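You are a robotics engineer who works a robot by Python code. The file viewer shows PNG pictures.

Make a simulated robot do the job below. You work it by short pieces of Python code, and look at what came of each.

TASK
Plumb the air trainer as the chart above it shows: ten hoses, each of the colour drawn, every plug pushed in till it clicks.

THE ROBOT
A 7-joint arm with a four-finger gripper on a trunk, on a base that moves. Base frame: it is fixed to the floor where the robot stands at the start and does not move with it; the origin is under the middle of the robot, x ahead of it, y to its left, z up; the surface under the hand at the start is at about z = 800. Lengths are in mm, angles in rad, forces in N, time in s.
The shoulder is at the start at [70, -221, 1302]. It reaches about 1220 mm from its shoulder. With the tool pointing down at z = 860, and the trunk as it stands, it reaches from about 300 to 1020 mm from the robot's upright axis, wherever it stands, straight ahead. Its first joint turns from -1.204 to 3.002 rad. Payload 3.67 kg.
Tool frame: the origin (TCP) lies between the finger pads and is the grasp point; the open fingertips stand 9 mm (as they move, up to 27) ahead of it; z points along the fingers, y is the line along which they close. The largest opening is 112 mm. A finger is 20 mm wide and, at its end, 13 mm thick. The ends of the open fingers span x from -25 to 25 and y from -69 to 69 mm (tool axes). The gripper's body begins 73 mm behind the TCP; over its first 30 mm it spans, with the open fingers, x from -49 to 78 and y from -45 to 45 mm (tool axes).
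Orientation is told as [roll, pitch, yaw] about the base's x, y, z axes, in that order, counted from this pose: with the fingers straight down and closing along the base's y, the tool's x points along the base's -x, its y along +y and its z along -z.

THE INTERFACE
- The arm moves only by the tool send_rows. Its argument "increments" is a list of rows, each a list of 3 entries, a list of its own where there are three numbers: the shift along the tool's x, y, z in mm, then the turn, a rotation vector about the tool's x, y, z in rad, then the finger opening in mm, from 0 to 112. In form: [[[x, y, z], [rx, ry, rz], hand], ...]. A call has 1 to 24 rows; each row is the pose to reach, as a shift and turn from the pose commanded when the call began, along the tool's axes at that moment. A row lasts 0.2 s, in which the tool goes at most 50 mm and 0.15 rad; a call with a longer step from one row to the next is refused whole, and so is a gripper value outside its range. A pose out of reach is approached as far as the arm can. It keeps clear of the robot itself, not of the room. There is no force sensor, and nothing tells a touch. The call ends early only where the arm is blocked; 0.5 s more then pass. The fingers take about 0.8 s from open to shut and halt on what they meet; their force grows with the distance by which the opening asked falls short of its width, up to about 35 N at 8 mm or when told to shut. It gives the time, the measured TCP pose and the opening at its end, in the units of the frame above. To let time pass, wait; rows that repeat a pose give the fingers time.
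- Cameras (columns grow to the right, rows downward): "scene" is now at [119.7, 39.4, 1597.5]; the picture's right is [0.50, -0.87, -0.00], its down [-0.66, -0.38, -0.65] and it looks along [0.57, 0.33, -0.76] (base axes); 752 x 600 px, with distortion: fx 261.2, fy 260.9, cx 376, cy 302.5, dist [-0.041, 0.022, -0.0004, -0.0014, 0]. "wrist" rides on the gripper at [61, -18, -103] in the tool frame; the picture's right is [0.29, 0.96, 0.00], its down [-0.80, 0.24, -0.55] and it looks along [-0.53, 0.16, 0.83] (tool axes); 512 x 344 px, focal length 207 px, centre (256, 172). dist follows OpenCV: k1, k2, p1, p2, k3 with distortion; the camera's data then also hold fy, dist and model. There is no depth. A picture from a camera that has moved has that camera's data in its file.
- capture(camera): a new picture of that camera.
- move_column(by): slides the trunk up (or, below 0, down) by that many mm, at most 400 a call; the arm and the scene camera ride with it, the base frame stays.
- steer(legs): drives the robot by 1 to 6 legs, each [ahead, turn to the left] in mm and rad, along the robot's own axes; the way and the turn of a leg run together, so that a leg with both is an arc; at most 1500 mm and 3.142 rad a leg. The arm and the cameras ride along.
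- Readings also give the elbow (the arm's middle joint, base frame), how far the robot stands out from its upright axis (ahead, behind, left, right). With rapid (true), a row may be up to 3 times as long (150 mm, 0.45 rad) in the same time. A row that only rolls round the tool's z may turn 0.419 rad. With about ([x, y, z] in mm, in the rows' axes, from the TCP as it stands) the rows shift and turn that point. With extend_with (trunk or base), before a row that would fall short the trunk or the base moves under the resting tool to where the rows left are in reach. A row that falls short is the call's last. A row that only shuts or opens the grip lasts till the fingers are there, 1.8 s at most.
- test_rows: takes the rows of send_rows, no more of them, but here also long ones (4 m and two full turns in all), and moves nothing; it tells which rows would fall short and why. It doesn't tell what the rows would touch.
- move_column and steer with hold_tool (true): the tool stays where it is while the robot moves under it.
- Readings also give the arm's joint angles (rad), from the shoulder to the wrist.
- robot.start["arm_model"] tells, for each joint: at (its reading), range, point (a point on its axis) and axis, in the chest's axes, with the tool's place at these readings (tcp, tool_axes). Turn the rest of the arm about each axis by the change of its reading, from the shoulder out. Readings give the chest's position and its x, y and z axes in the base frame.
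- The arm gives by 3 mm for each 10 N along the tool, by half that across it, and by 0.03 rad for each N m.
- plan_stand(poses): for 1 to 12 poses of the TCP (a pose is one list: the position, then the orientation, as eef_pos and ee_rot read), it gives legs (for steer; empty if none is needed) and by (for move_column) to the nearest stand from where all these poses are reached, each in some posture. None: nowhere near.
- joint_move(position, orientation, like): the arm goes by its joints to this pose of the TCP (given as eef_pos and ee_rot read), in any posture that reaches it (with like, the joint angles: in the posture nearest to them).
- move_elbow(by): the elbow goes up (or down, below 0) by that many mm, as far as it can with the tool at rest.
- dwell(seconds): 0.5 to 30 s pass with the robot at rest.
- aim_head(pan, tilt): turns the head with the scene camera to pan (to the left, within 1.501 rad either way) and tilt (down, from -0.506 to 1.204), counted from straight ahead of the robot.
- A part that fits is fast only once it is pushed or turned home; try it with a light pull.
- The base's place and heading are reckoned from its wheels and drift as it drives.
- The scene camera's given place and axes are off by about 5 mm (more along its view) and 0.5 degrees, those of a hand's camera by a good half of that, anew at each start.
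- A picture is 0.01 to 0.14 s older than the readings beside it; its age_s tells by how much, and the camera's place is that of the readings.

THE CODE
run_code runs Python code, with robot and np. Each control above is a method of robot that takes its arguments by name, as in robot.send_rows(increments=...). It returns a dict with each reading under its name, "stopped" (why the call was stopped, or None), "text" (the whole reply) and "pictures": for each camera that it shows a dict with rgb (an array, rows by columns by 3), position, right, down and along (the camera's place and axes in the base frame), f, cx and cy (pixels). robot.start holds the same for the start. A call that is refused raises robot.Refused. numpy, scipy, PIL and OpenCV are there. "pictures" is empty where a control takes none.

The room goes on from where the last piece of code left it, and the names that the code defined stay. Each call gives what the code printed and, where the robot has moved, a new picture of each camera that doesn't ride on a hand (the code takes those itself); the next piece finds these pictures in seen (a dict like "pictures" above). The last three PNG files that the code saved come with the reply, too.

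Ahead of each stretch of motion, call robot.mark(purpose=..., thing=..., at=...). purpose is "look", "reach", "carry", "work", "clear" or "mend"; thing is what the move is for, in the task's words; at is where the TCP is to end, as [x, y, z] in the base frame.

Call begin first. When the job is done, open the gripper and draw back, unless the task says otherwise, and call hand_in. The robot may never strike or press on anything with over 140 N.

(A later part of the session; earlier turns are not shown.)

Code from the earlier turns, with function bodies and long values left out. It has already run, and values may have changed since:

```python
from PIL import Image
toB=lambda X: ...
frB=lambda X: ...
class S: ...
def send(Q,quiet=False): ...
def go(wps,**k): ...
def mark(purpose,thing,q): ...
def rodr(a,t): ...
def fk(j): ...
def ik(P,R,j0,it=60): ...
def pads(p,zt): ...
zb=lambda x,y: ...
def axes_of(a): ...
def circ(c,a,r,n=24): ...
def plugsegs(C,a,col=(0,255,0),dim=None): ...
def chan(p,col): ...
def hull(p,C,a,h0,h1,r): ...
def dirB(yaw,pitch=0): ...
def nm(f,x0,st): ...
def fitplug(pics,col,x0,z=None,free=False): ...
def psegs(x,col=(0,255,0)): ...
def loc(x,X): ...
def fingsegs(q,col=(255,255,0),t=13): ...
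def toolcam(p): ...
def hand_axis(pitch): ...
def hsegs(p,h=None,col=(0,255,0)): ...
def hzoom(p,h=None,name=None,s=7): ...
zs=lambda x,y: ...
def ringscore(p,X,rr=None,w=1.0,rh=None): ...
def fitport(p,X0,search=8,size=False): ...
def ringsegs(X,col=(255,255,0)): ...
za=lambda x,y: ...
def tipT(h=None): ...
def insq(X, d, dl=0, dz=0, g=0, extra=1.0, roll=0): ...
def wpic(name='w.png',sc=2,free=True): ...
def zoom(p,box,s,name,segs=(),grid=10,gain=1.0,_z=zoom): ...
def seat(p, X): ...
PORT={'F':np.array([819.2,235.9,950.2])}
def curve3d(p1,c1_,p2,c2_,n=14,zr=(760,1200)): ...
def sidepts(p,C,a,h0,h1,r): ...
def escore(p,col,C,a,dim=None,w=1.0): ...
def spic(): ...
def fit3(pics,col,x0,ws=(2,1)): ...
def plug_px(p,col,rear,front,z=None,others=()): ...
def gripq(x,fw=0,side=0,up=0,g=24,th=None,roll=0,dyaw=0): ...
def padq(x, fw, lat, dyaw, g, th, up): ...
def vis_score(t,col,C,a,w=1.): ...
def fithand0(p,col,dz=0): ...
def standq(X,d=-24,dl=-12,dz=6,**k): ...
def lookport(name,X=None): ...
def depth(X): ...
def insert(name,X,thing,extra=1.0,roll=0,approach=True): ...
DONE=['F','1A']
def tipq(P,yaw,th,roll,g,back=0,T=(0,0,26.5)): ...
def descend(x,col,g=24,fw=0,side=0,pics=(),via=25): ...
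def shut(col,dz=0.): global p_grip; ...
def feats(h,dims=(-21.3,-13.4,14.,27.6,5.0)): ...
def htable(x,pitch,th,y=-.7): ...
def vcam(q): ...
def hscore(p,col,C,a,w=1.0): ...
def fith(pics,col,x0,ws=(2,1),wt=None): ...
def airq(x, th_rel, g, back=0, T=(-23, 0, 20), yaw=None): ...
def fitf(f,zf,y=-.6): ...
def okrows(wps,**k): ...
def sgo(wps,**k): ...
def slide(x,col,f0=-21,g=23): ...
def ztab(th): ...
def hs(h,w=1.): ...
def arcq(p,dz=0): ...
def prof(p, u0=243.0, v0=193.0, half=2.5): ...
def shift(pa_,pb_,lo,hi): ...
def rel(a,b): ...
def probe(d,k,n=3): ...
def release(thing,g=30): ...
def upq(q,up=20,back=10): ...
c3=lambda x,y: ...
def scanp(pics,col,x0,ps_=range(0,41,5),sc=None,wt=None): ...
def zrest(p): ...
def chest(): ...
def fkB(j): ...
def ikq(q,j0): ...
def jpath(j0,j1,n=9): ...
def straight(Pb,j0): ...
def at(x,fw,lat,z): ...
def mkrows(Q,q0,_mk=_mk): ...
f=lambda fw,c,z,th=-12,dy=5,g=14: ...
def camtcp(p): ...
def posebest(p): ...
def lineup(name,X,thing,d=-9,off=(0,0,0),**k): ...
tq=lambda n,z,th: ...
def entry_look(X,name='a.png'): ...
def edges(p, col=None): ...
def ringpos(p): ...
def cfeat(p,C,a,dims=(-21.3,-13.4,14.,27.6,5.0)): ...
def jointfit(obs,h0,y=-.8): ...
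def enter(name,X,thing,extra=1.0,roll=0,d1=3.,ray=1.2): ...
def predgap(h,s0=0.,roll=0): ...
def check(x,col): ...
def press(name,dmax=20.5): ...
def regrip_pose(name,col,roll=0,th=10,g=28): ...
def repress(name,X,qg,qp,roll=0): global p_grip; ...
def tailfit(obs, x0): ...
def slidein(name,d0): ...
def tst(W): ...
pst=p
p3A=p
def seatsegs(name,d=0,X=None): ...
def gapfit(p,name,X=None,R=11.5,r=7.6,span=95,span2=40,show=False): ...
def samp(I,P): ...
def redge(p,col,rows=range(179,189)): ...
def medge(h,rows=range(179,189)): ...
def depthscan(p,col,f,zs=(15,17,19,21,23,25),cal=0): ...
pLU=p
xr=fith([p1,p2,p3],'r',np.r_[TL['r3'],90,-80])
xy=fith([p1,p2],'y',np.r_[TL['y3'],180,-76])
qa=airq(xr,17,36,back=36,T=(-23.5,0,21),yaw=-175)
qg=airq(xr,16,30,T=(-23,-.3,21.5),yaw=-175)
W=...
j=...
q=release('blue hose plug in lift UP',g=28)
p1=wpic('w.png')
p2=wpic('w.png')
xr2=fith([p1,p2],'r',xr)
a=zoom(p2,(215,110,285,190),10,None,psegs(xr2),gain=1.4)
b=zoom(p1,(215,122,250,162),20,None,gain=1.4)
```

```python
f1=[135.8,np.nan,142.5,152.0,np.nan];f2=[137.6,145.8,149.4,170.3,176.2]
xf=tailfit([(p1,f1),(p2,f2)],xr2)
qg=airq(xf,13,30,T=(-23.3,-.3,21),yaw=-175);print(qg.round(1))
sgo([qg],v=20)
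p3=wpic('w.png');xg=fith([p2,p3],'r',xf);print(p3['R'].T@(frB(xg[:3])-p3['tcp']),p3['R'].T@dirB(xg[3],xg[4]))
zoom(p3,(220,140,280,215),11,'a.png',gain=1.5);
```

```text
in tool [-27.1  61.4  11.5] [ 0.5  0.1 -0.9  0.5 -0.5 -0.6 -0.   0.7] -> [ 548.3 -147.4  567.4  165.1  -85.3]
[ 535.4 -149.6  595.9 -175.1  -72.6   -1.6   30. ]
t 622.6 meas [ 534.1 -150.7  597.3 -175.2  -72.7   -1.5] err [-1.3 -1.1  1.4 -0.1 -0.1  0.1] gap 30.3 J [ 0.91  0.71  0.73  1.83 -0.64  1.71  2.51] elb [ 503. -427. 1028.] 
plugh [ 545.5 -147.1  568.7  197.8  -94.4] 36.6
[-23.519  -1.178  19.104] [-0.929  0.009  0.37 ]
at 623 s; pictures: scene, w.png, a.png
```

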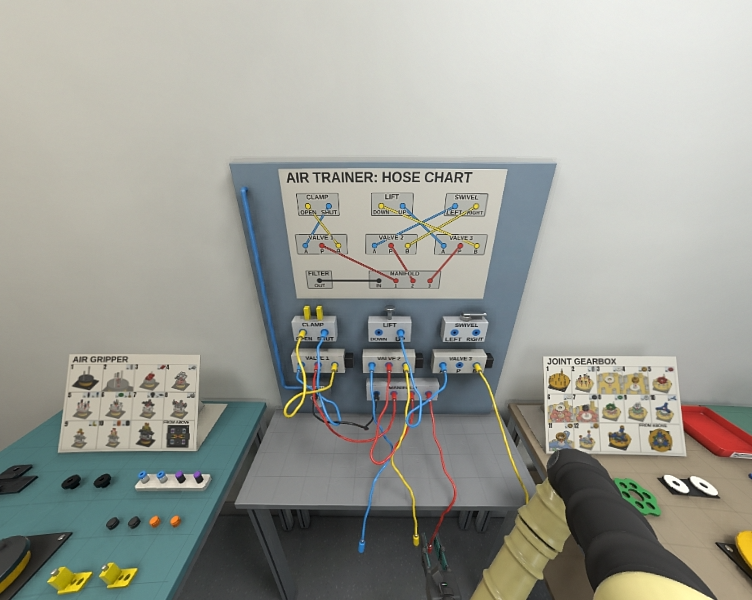

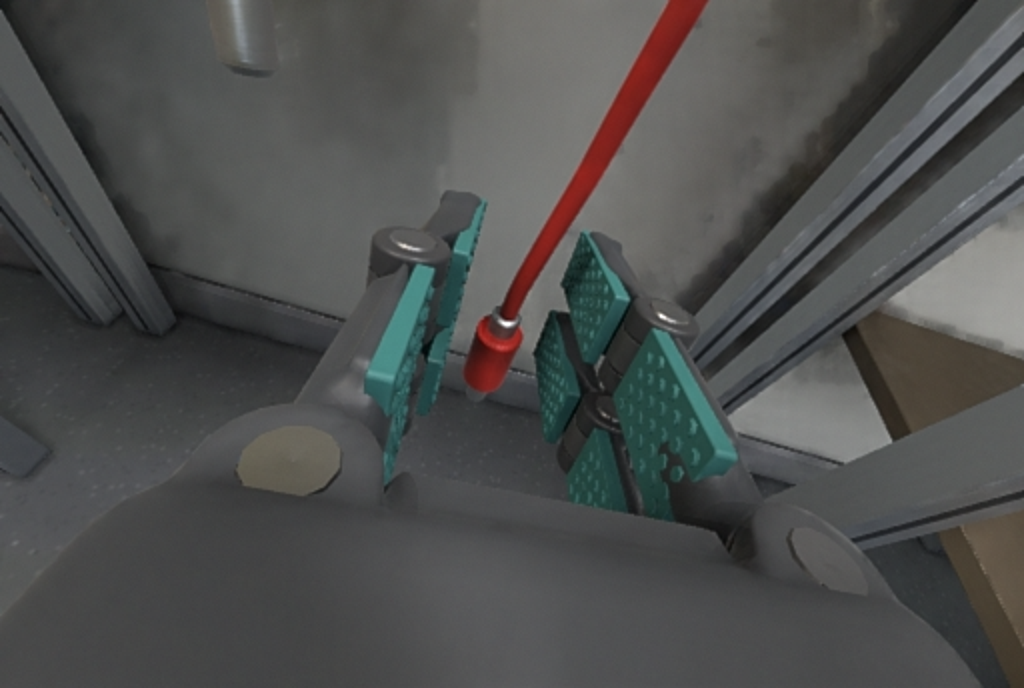

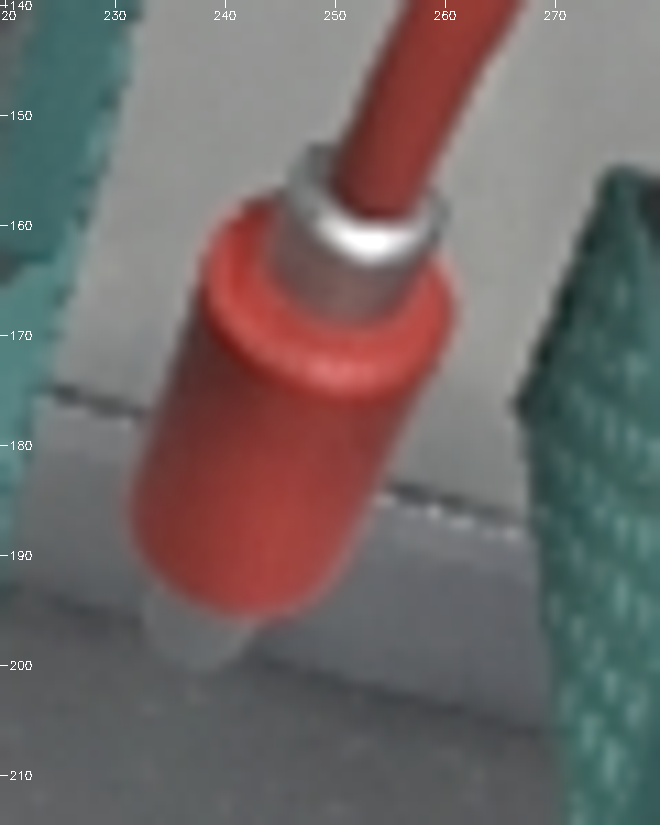

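```python
f3=[159.6,169.3,173.6,195.9,200.5]
xf=tailfit([(p1,f1),(p2,f2),(p3,f3)],xg);xf2=tailfit([(p2,f2),(p3,f3)],xg)
pr=(p1,p2,p3)
send([np.r_[S.q,0]]);p_grip=wpic(None,free=False);S.col='r'
print(p_grip['R'].T@(frB(xf[:3])-p_grip['tcp']))
zoom(p_grip,(220,140,280,215),11,'a.png',gain=1.5);print(redge(p_grip,'r').round(1))
```

```text
in tool [-23.9  21.3  13.6] [ 1.1  0.6 -0.6  0.9 -0.2 -0.2  0.2  0.8  0.6 -1.2 -0.9 -0.6  0.3] -> [ 547.5 -146.9  567.6  170.1  -86.1]
in tool [-21.4  17.7  15.3] [ 0.5 -0.5 -0.5 -0.1  0.2  1.1 -0.7 -0.2 -0.2  0.3] -> [ 544.8 -147.2  571.1  159.2  -87.7]
t 623.1 meas [ 534.2 -150.9  597.1 -175.2  -72.5   -1.5] err [-1.2 -1.2  1.2 -0.1  0.   0.1] gap 15.2 J [ 0.91  0.71  0.73  1.83 -0.64  1.71  2.51] elb [ 503. -427. 1028.] 
[-24.326  -1.598  22.302]
[256.4 256.2 255.6 255.1 254.6 254.1 253.6 253.3 253.  252.5]
at 623 s; pictures: scene, a.png
```

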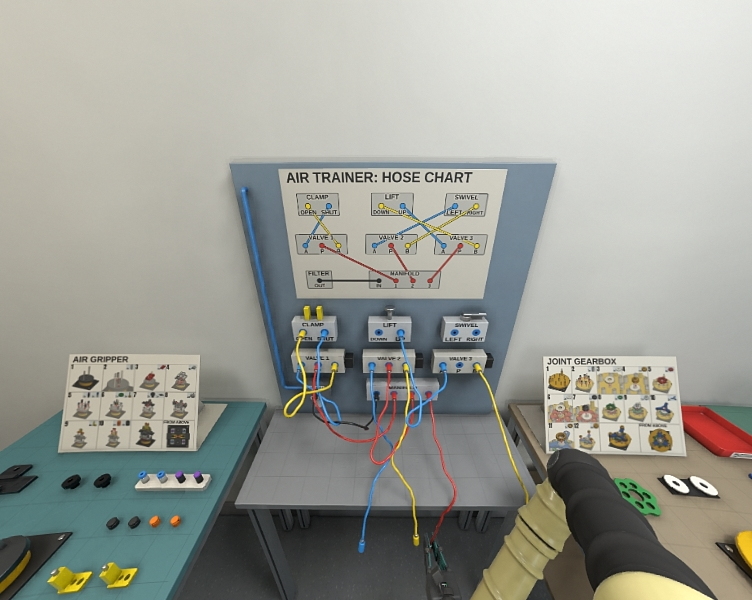

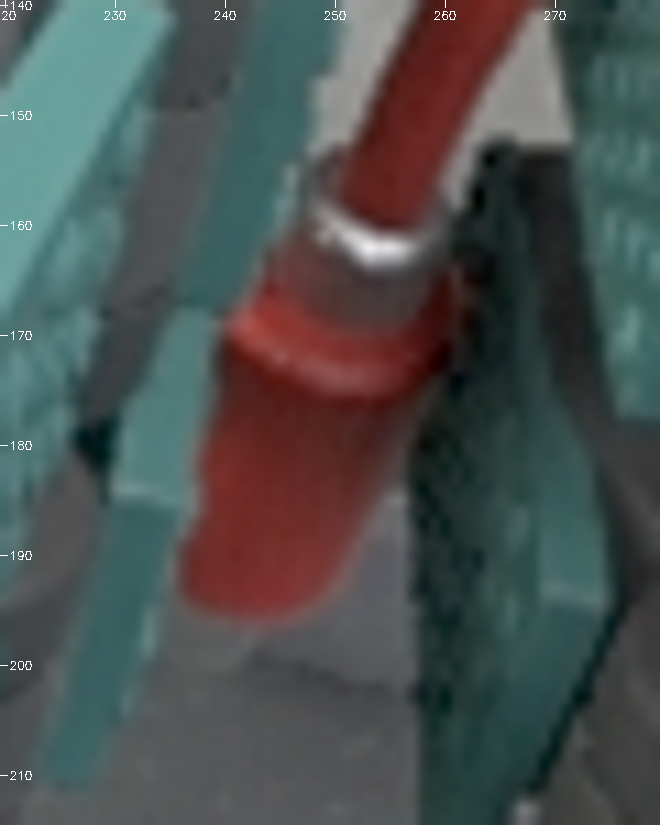

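```python
fg=np.array([160.0,169.8,174.2,196.4,201.0]);fitf(fg,lambda x,p_:20.3,y=-.7)
X=PORT['3P']+[2.3,0,0];qs=standq(X,dl=-9,dz=4,extra=.5,roll=0)
W=[(497,-155,622,-175,-68,-1,0),(481,-172,722,-175,-50,0,0),(488,-200,815,-174,-32,0,0),(505,-240,887,-160,-11,0,0),(552,-275,972,-115,2,0,0),(595,-277,1030,-65,9,0,0),(640,-268,1072,-22,14,0,0),(700,-257,1090,-3,16,0,0),qs]
print(qs.round(1))
mark('carry','red hose plug to valve 3 P',qs)
sgo(W,v=38)
p,X2,X3=lookport('3P',X)
```

```text
hand [-23.7  -0.7  20.3  13.9] [ 1.2 -0.7 -0.6 -0.3  0.4] tip [-50.9  -0.7  27. ]
[ 744.7 -253.3 1092.5    0.3   14.4    0.     0. ]
t 630.9 meas [ 745.2 -252.4 1092.6    0.2   14.6    0.2] err [ 0.5  0.9  0.1 -0.1  0.2  0.2] gap 15.5 J [ 2.17  1.28  0.89  2.09  1.44  1.27 -2.1 ] elb [ 402. -633. 1383.] 
3P prior [ 824.7 -244.7 1075. ] on face [ 824.7 -244.4 1074.8] on row [ 824.5 -244.4 1075. ] score 106
hand shift [ 0.8  0.2 -0.8] 28
at 632 s; pictures: scene, w.png, a.png
```

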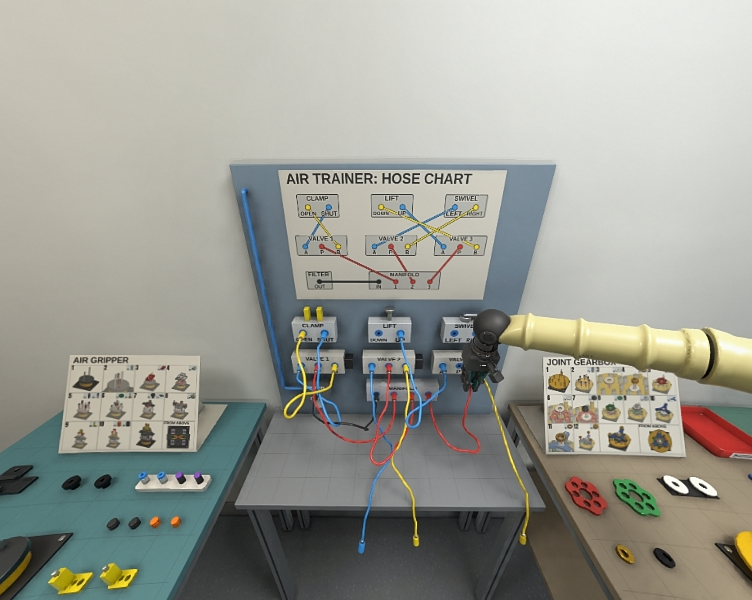

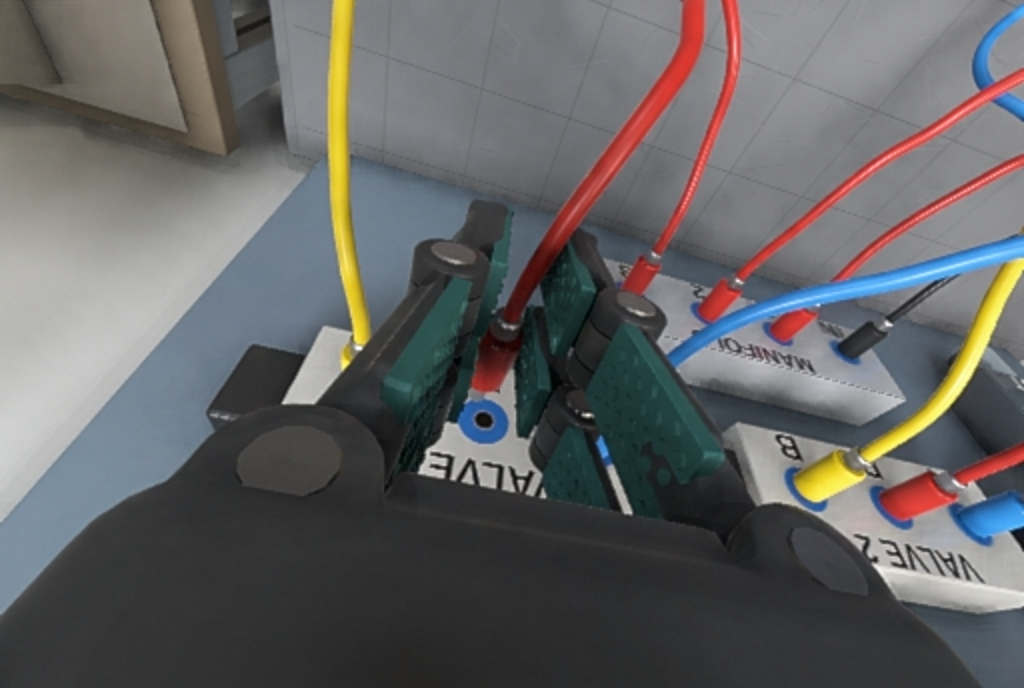

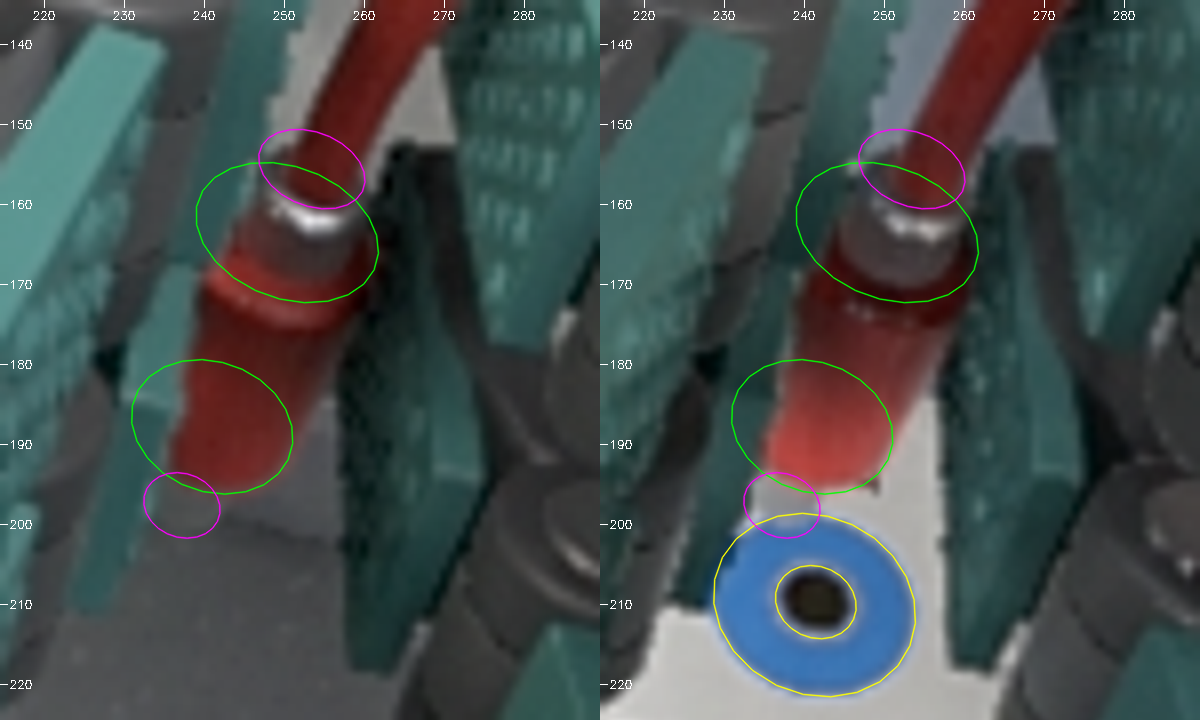

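```python
p3P=p
fitf(np.array([160.3,170.0,174.4,196.1,200.6]),lambda x,p_:19.8,y=-.5)
X=np.array([824.8,-244.4,1074.9])
enter('3P',X,'red hose plug into valve 3 P',extra=.6,roll=0,d1=3.,ray=1.0);
```

```text
hand [-23.2  -0.5  19.8  14.9] [ 1.2 -0.8 -0.5 -0.2  0.3] tip [-50.2  -0.5  27. ]
ring on axis at depth 2.3 miss px [1.  0.4] score 29 seat (np.float64(1.3), np.float64(49.7)) arm depth [ 2.8 -0.9 -1. ] cam [ 1.4 -0.8 -0.5] tilt err -0.45
at 634 s; pictures: scene, a.png
```

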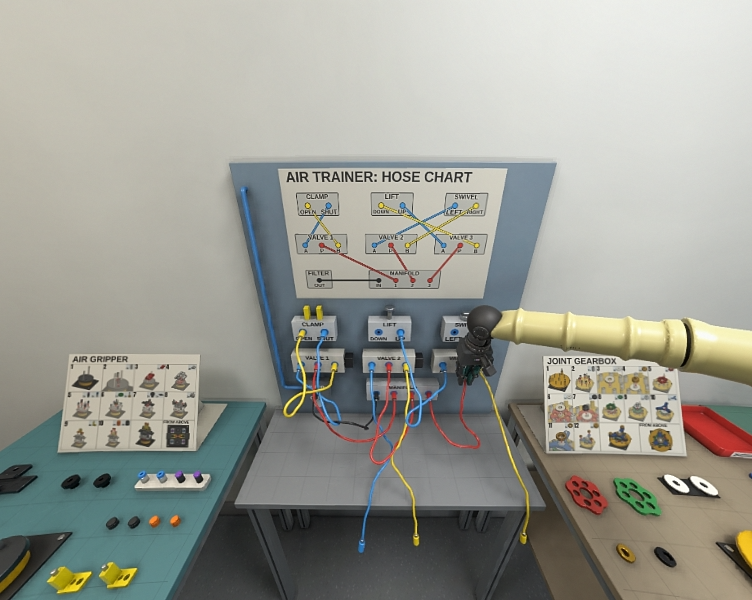

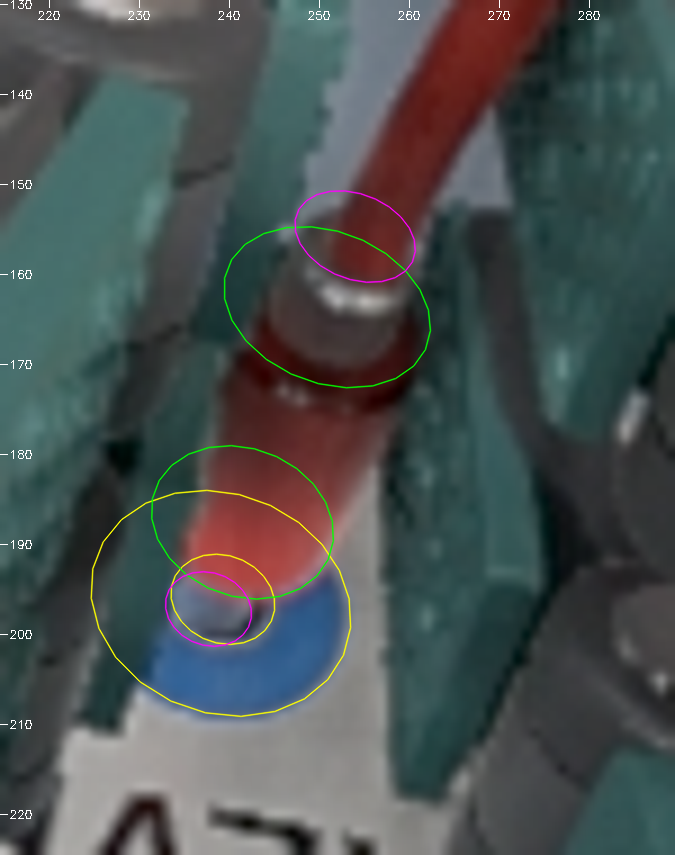

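```python
S.X=X=np.array([825.5,-243.5,1074.7])
r=slidein('3P',2.3);print(r,[gapfit(pp,'3P') for pp in S.pics[-2:]])
```

```text
seat 1.3 -> 4.8 arm [ 4.4  0.4 -0.3] tilt err -0.33
pressed: tip at [14.1  0.1 -0.1] seat 13.8 edges [ 8.74 13.23  4.48] tilt err -0.6
more: tip at [14.1 -0.4 -0.1] edges [ 8.75 13.2   4.46] tilt err -0.7
pulled to 12.4 : tip at [13.8 -0.  -0.3] edges [ 8.72 13.5   4.78] moved px 0.32
HOLDS port est [ 826.9 -243.6 1074.5]
True [(np.float64(-0.56), array([0.7, 0.8]), np.float64(0.14)), (np.float64(-0.15), array([0.9, 0.2]), np.float64(0.15))]
at 638 s; pictures: scene, a.png
```

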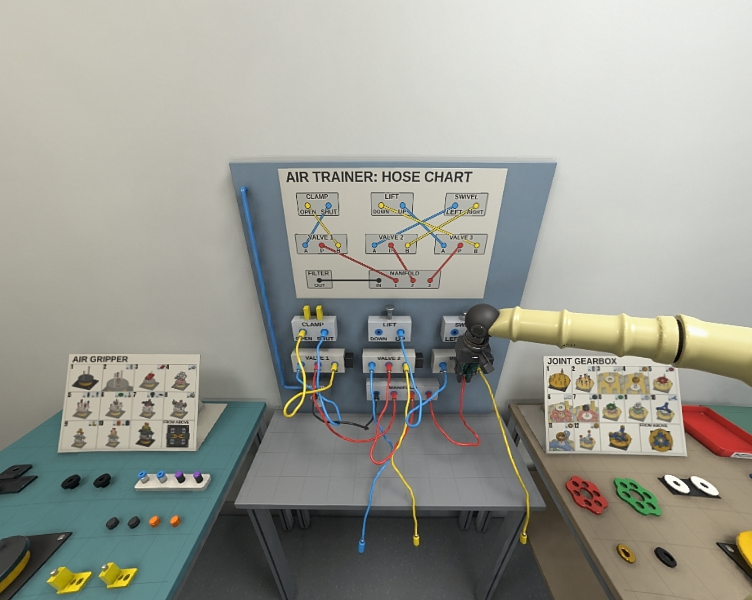

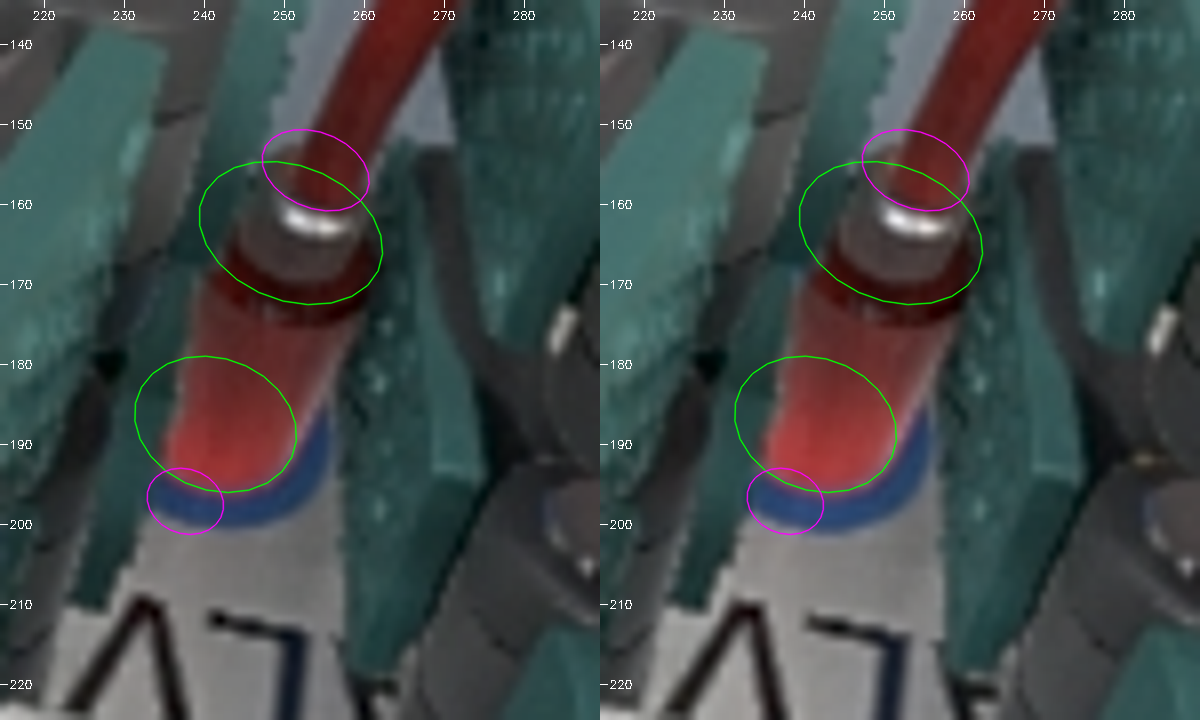

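```python
DONE.append('3P')
q=release('red hose plug in valve 3 P',g=28)
PORT['3B']=np.array([825.,-298.7,1075.])
X,qg,qp=regrip_pose('3B','y',roll=0,th=10,g=28)
mark('mend','yellow hose plug in valve 3 B, press home again',qg)
qu=upq(q,up=26,back=2)
sgo([qu,(qu+qp)/2+[-2,0,6,0,0,0,0],qp],v=24)
pw=wpic('w.png');print(gapfit(pw,'3B',X),gapfit(pw,'3P'))
zoom(pw,(195,60,315,200),7,'a.png',[(frB(qg[:3])+(a_-frB(qg[:3])),c) for a_,c in fingsegs(qg)]+ringsegs(X),gain=1.2);
```

```text
t 640.9 meas [ 778.2 -296.8 1120.6    0.4    9.9   -0.2] err [ 0.1  1.7 -0.1  0.1 -0.1 -0.2] gap 28.0 J [ 2.22  1.28  0.89  1.94  1.58  1.35 -2.27] elb [ 399. -631. 1388.] 
(np.float64(1.6), array([-1.2, -0.2]), np.float64(0.17)) (np.float64(-1.34), array([-0.4, -5. ]), np.float64(0.01))
at 641 s; pictures: scene, w.png, a.png
```

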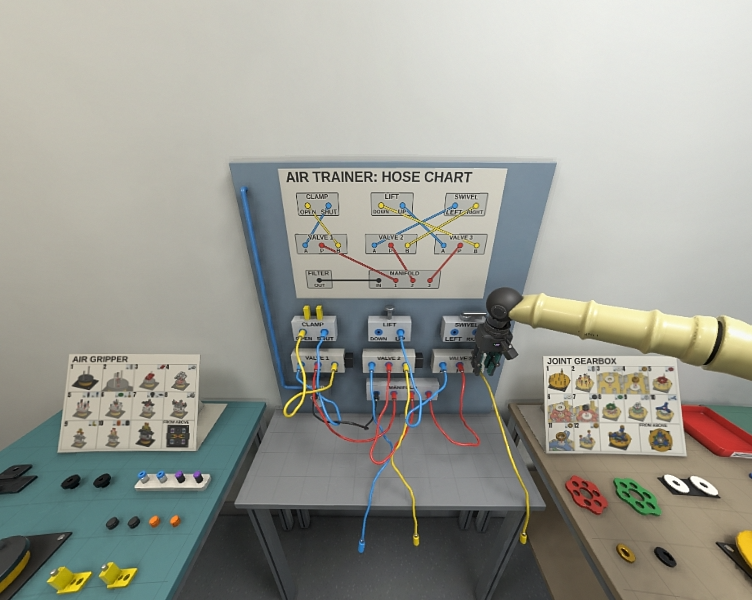

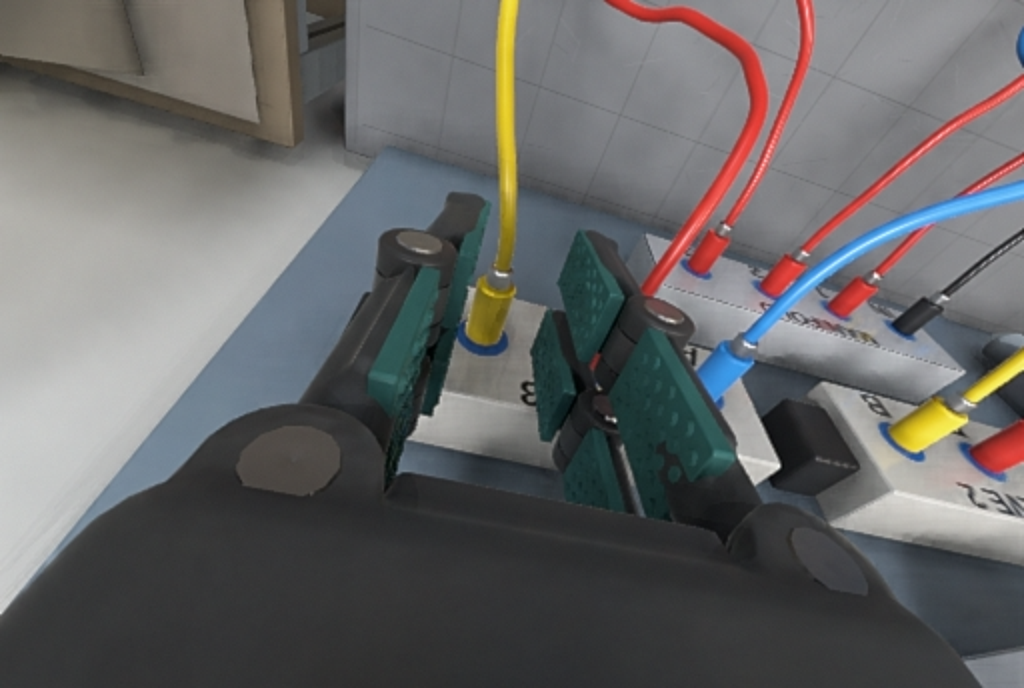

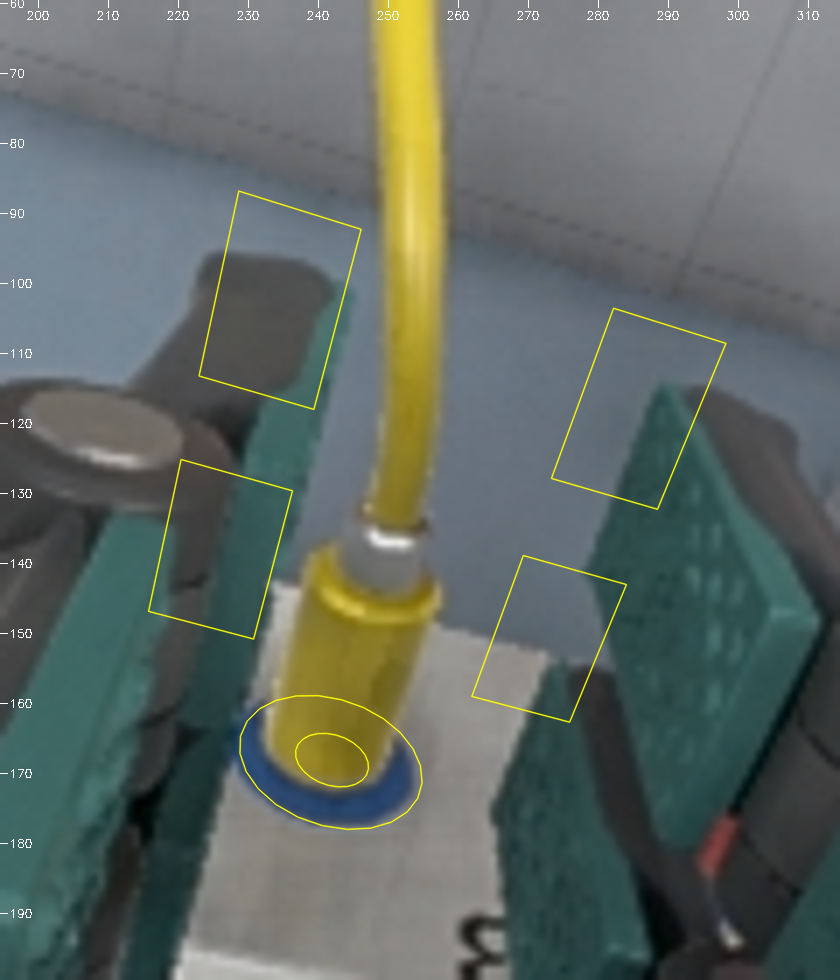

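```python
PORT['3B']=np.array([825.,-299.5,1074.9]);X,qg,_=regrip_pose('3B','y',roll=0,th=10,g=28)
repress('3B',X,qg,np.r_[S.q,28],0);print([gapfit(pp,'3B',X) for pp in S.pics[-3:]])
```

```text
as found [ 7.18 13.49  6.32] (np.float64(12.8), np.float64(27.1)) [ 1.8  1.5 -0.2  0.1 -0.2 -0.2]
pressed [ 7.11 12.2   5.09] (np.float64(13.8), np.float64(28.6)) [14.   0.3 -0.6] tilt err -1.0
pulled [ 7.12 12.53  5.41] (np.float64(13.7), np.float64(27.6)) [14.2  0.8 -0.3]
[(np.float64(1.89), array([0.2, 1.9]), np.float64(0.13)), (np.float64(0.63), array([ 0.2, -0.2]), np.float64(0.14)), (np.float64(0.77), array([0.7, 0.5]), np.float64(0.14))]
at 645 s; pictures: scene, a.png
```

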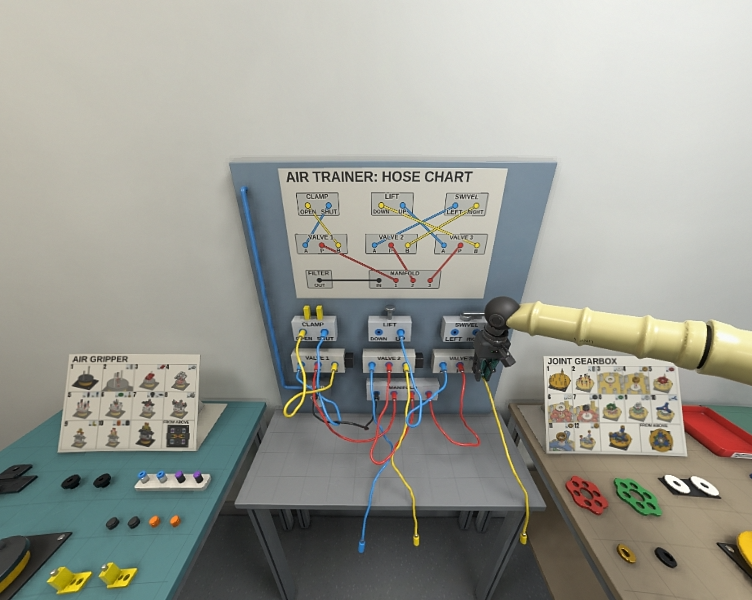

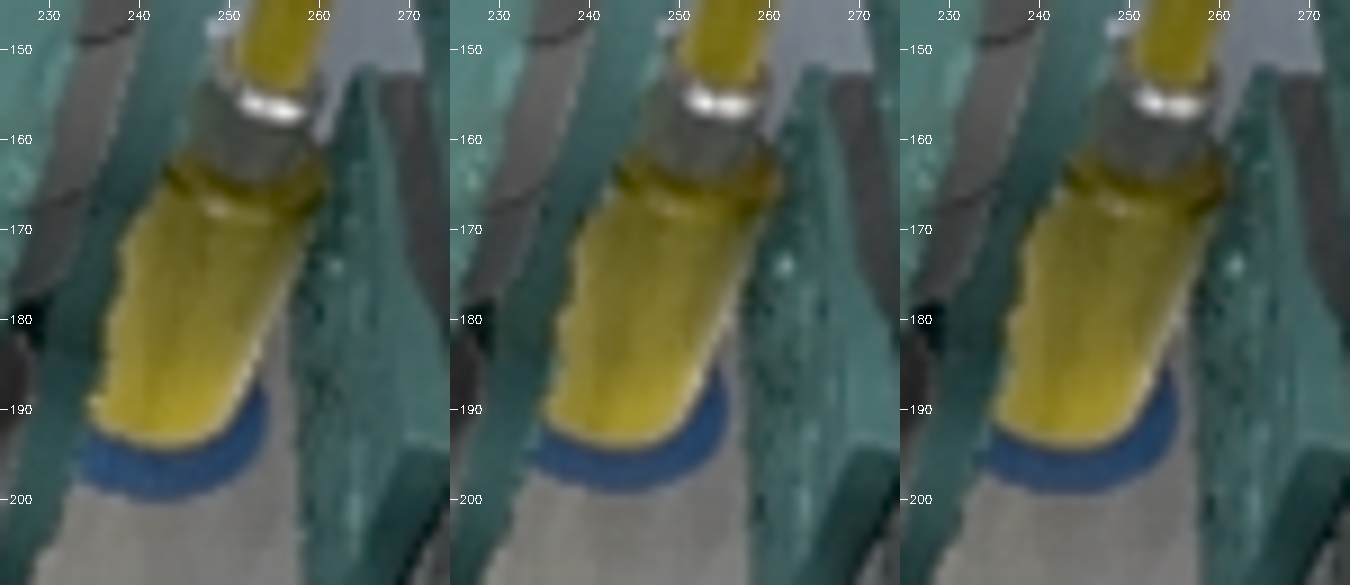

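```python
def clear_and_enter(name,thing):
    e=S.seated;X=S.X+[e[0]-13.3,e[1],e[2]];S.X=X;k=S.k
    mark('mend',thing,insq(X,12.5,**k))
    send([insq(X,d,**k) for d in(8,3,-2,-5,-5)],quiet=True)
    p=wpic(None,free=False);X2,u,v=fitport(p,X,search=5);print('clear: arm',depth(X).round(1),'port',X.round(1),X2.round(1),'seat',seat(p,X))
    Image.fromarray(np.hstack([zoom(pp,(225,145,275,220),9,None,gain=1.5) for pp in(p_grip,p)])).save('b.png');return X
X=clear_and_enter('3B','yellow hose plug in valve 3 B, seat it afresh')
```

```text
clear: arm [-5.   0.8 -0.2] port [ 825.8 -299.  1074.5] [ 825.8 -299.2 1075. ] seat (np.float64(-4.0), np.float64(35.4))
at 647 s; pictures: scene, b.png
```

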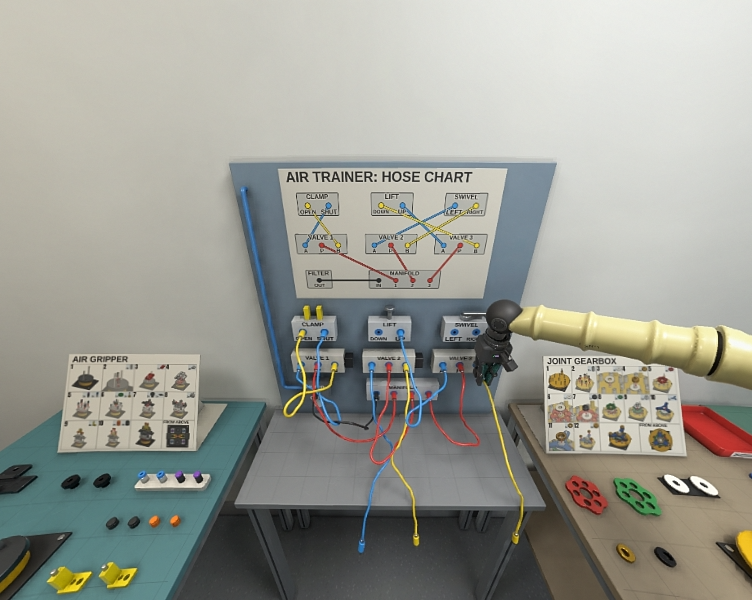

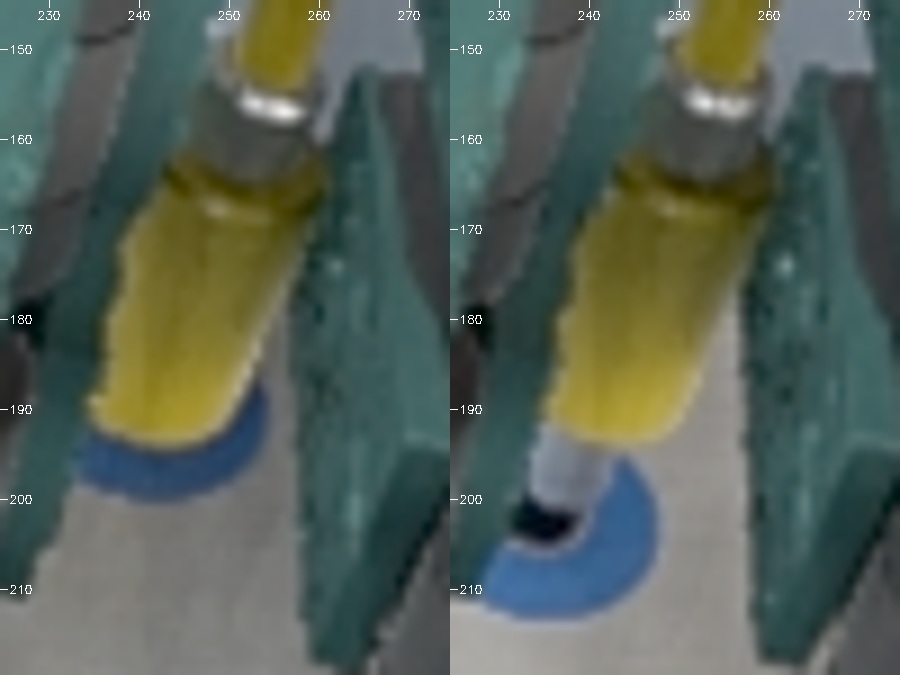

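```python
k=S.k;S.X=X=X+[0,-.3,.2]
mark('work','yellow hose plug into valve 3 B',insq(X,12.5,**k))
send([insq(X,d,**k) for d in(-2,1,3.5,3.5)],quiet=True);entry_look(X,'b.png')
r=slidein('3B',3.5);print(r,[gapfit(pp,'3B') for pp in S.pics[-2:]])
```

```text
ring on axis at depth 3.3 miss px [-0.1 -0. ] score 16 seat (np.float64(3.3), np.float64(39.4)) arm depth [4.2 1.5 0.1] cam [2.3 0.  0.5] tilt err -0.03
seat 3.3 -> 6.0 arm [ 6.4  0.5 -0.4] tilt err -0.15
pressed: tip at [13.4  1.1 -0.5] seat 13.7 edges [ 7.11 12.27  5.16] tilt err -1.0
more: tip at [13.5  0.7 -0.9] edges [ 6.92 11.88  4.96] tilt err -1.2
pulled to 11.8 : tip at [14.  -0.   0.3] edges [ 6.85 12.31  5.46] moved px 0.5
HOLDS port est [ 827.  -298.8 1074.5]
True [(np.float64(0.67), array([ 1.4, -2.1]), np.float64(0.15)), (np.float64(1.01), array([ 0.6, -0.6]), np.float64(0.15))]
at 652 s; pictures: scene, b.png, a.png
```

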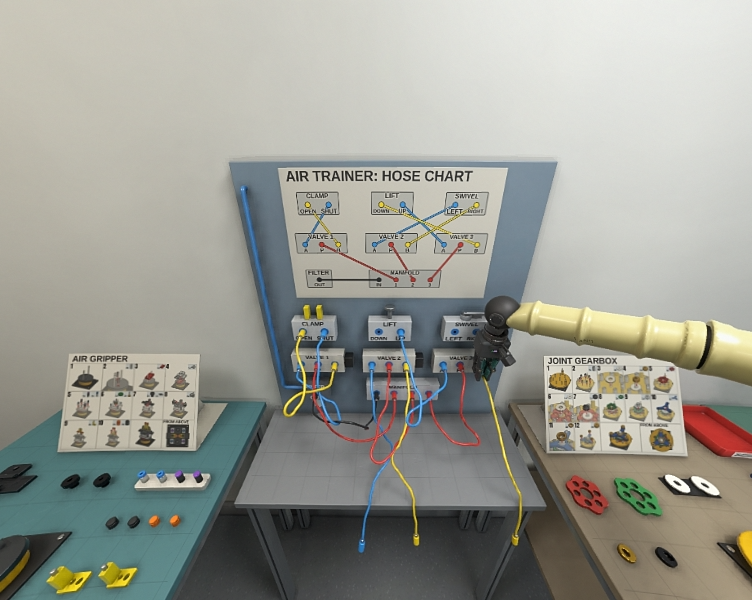

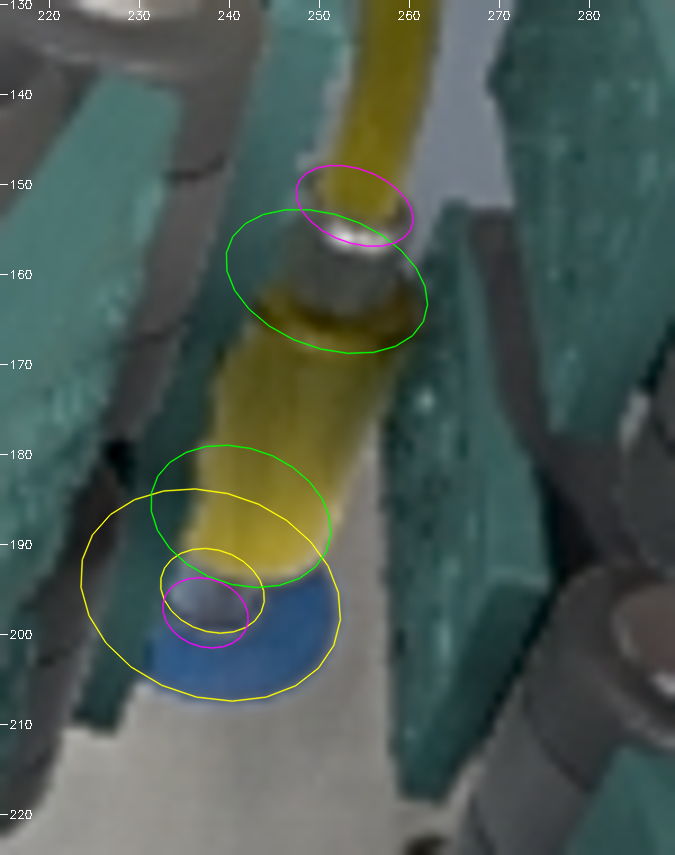

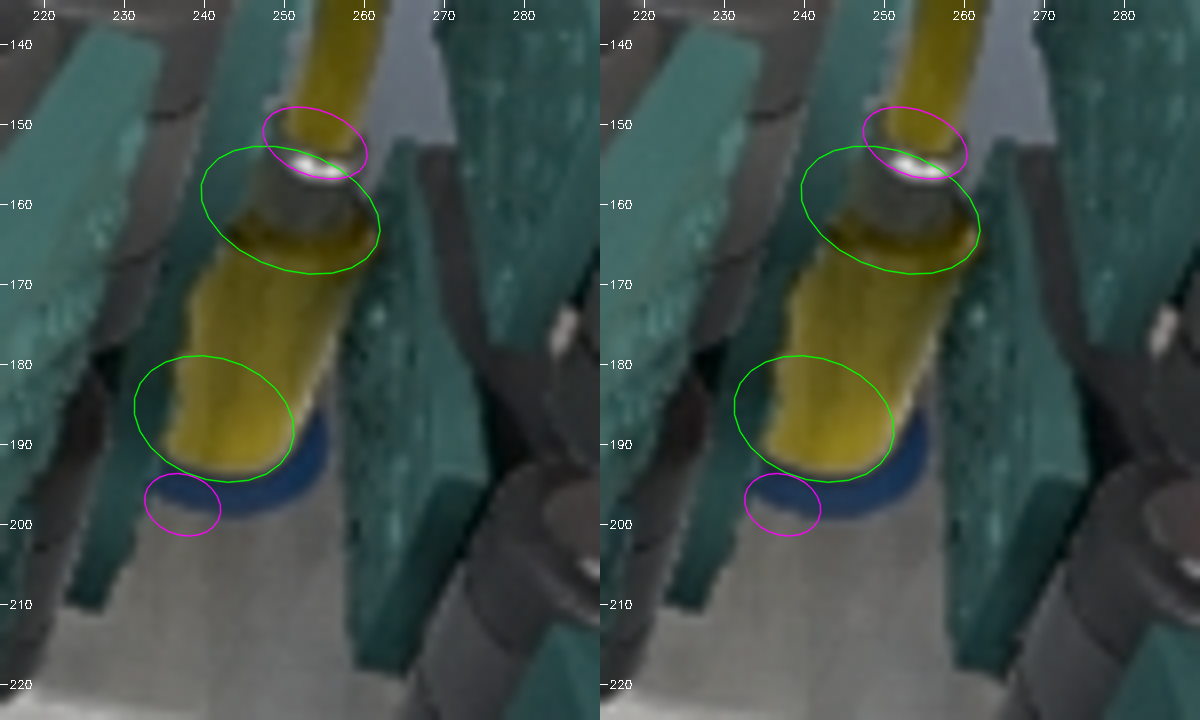

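```python
ps=spic();zoom(ps,(270,320,490,480),6,'s.png',gain=1.25);
Image.fromarray(np.vstack([np.hstack([pst['rgb'],p3A['rgb']]),np.hstack([pLU['rgb'],p3P['rgb']])])).resize((1536,1032),Image.BICUBIC).save('a.png')
```

```text
at 652 s; pictures: s.png, a.png
```

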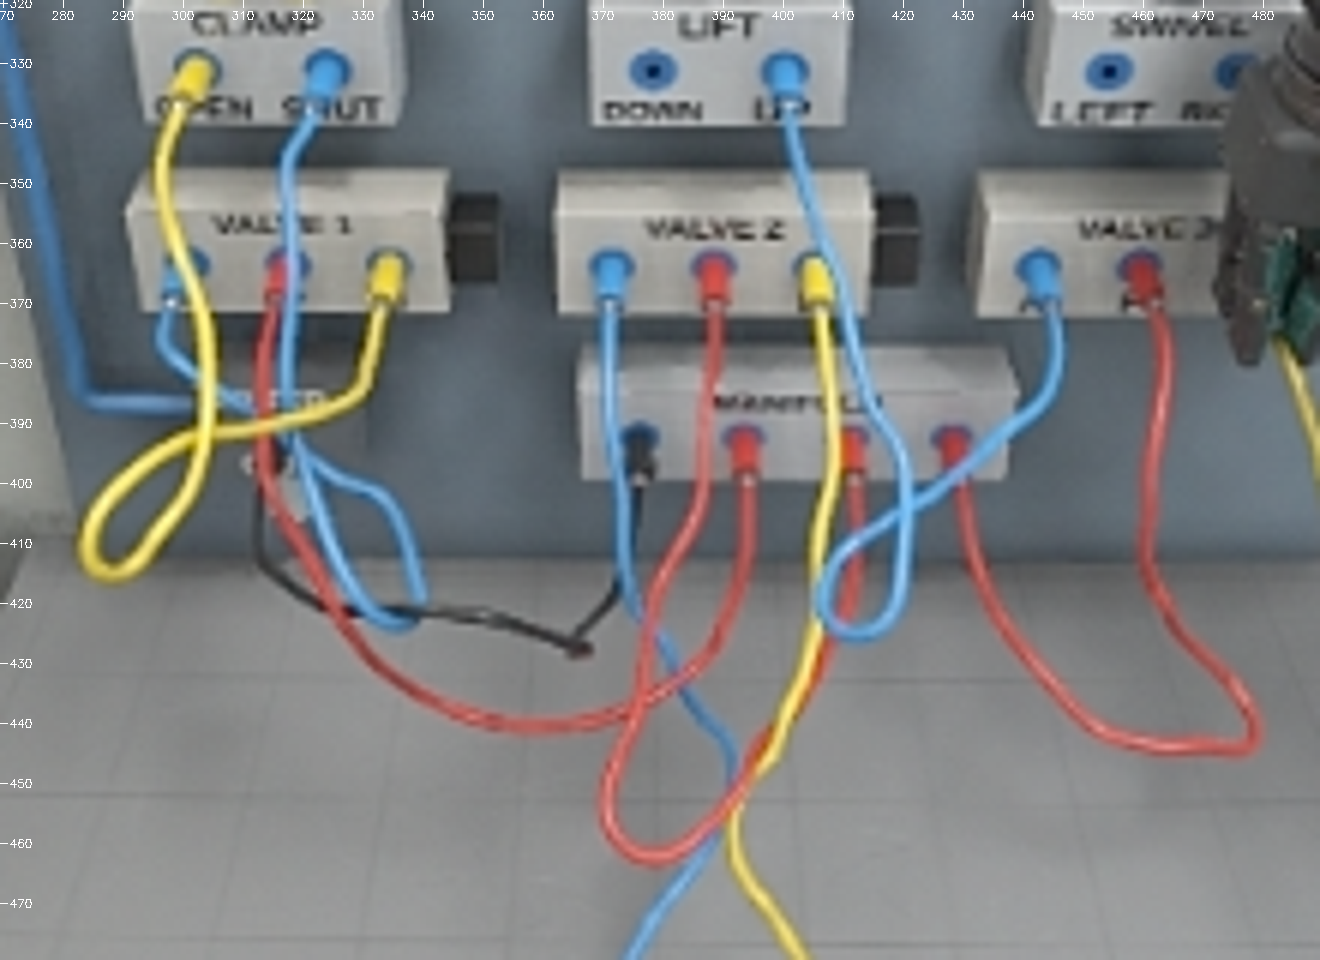

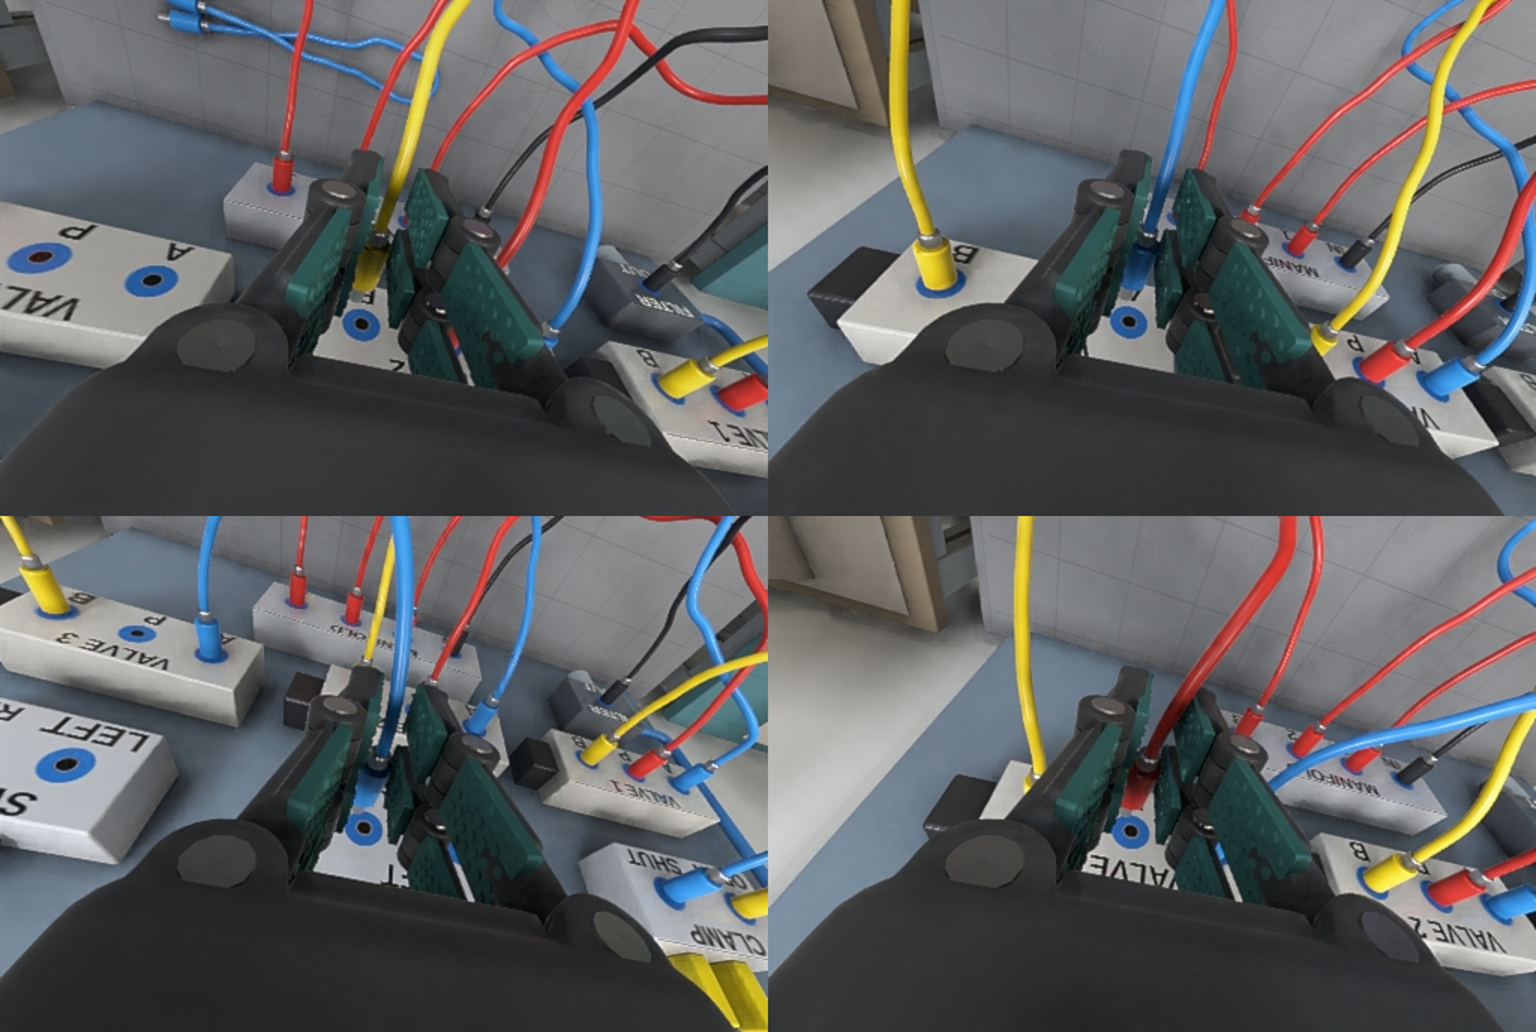

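```python
xy=fith([pr[0]]+[pp for pp in S.pics if abs(pp['q'][1]+263)<3 and abs(pp['q'][2]-803)<3],'y',xy)
L=xy[1];qa=airq(xy,15,36,back=36,T=(-23.5,0,21),yaw=-175);print(qa.round(1))
q=release('yellow hose plug in valve 3 B',g=28)
W=[upq(q,up=30),(690,-283,1150,-25,5,0,28),(590,-205,1110,-75,0,0,30),(535,-140,975,-130,0,0,34),(497,L-15,865,-168,-12,0,36),(480,L-3,795,-178,-38,0,36),qa]
mark('reach','yellow hose, free plug',airq(xy,14,30,T=(-23,-.3,21.5),yaw=-175))
sgo(W)
p2=wpic('w.png');p1=pr[0]
xy2=fith([p1,p2],'y',xy);print(p2['R'].T@(frB(xy2[:3])-p2['tcp']))
Image.fromarray(np.hstack([zoom(p2,(225,115,275,185),12,None,gain=1.2),zoom(p1,(140,50,190,120),12,None,gain=1.2)])).save('a.png')
```

```text
plugh [524.2 -94.  679.4 195.1 -79.2] 68.4
[ 483.1  -96.4  725.3 -174.6  -64.3    1.9   36. ]
t 660.3 meas [ 481.1  -95.8  726.8 -174.6  -64.     2. ] err [-2.   0.6  1.5  0.   0.3  0.2] gap 35.0 J [ 1.1   0.7   0.67  2.22 -0.44  1.85  2.32] elb [ 547. -415. 1086.] 
plugh [523.2 -94.9 680.9 200.1 -82.9] 55.1
[-22.948   1.336  56.655]
at 660 s; pictures: scene, w.png, a.png
```

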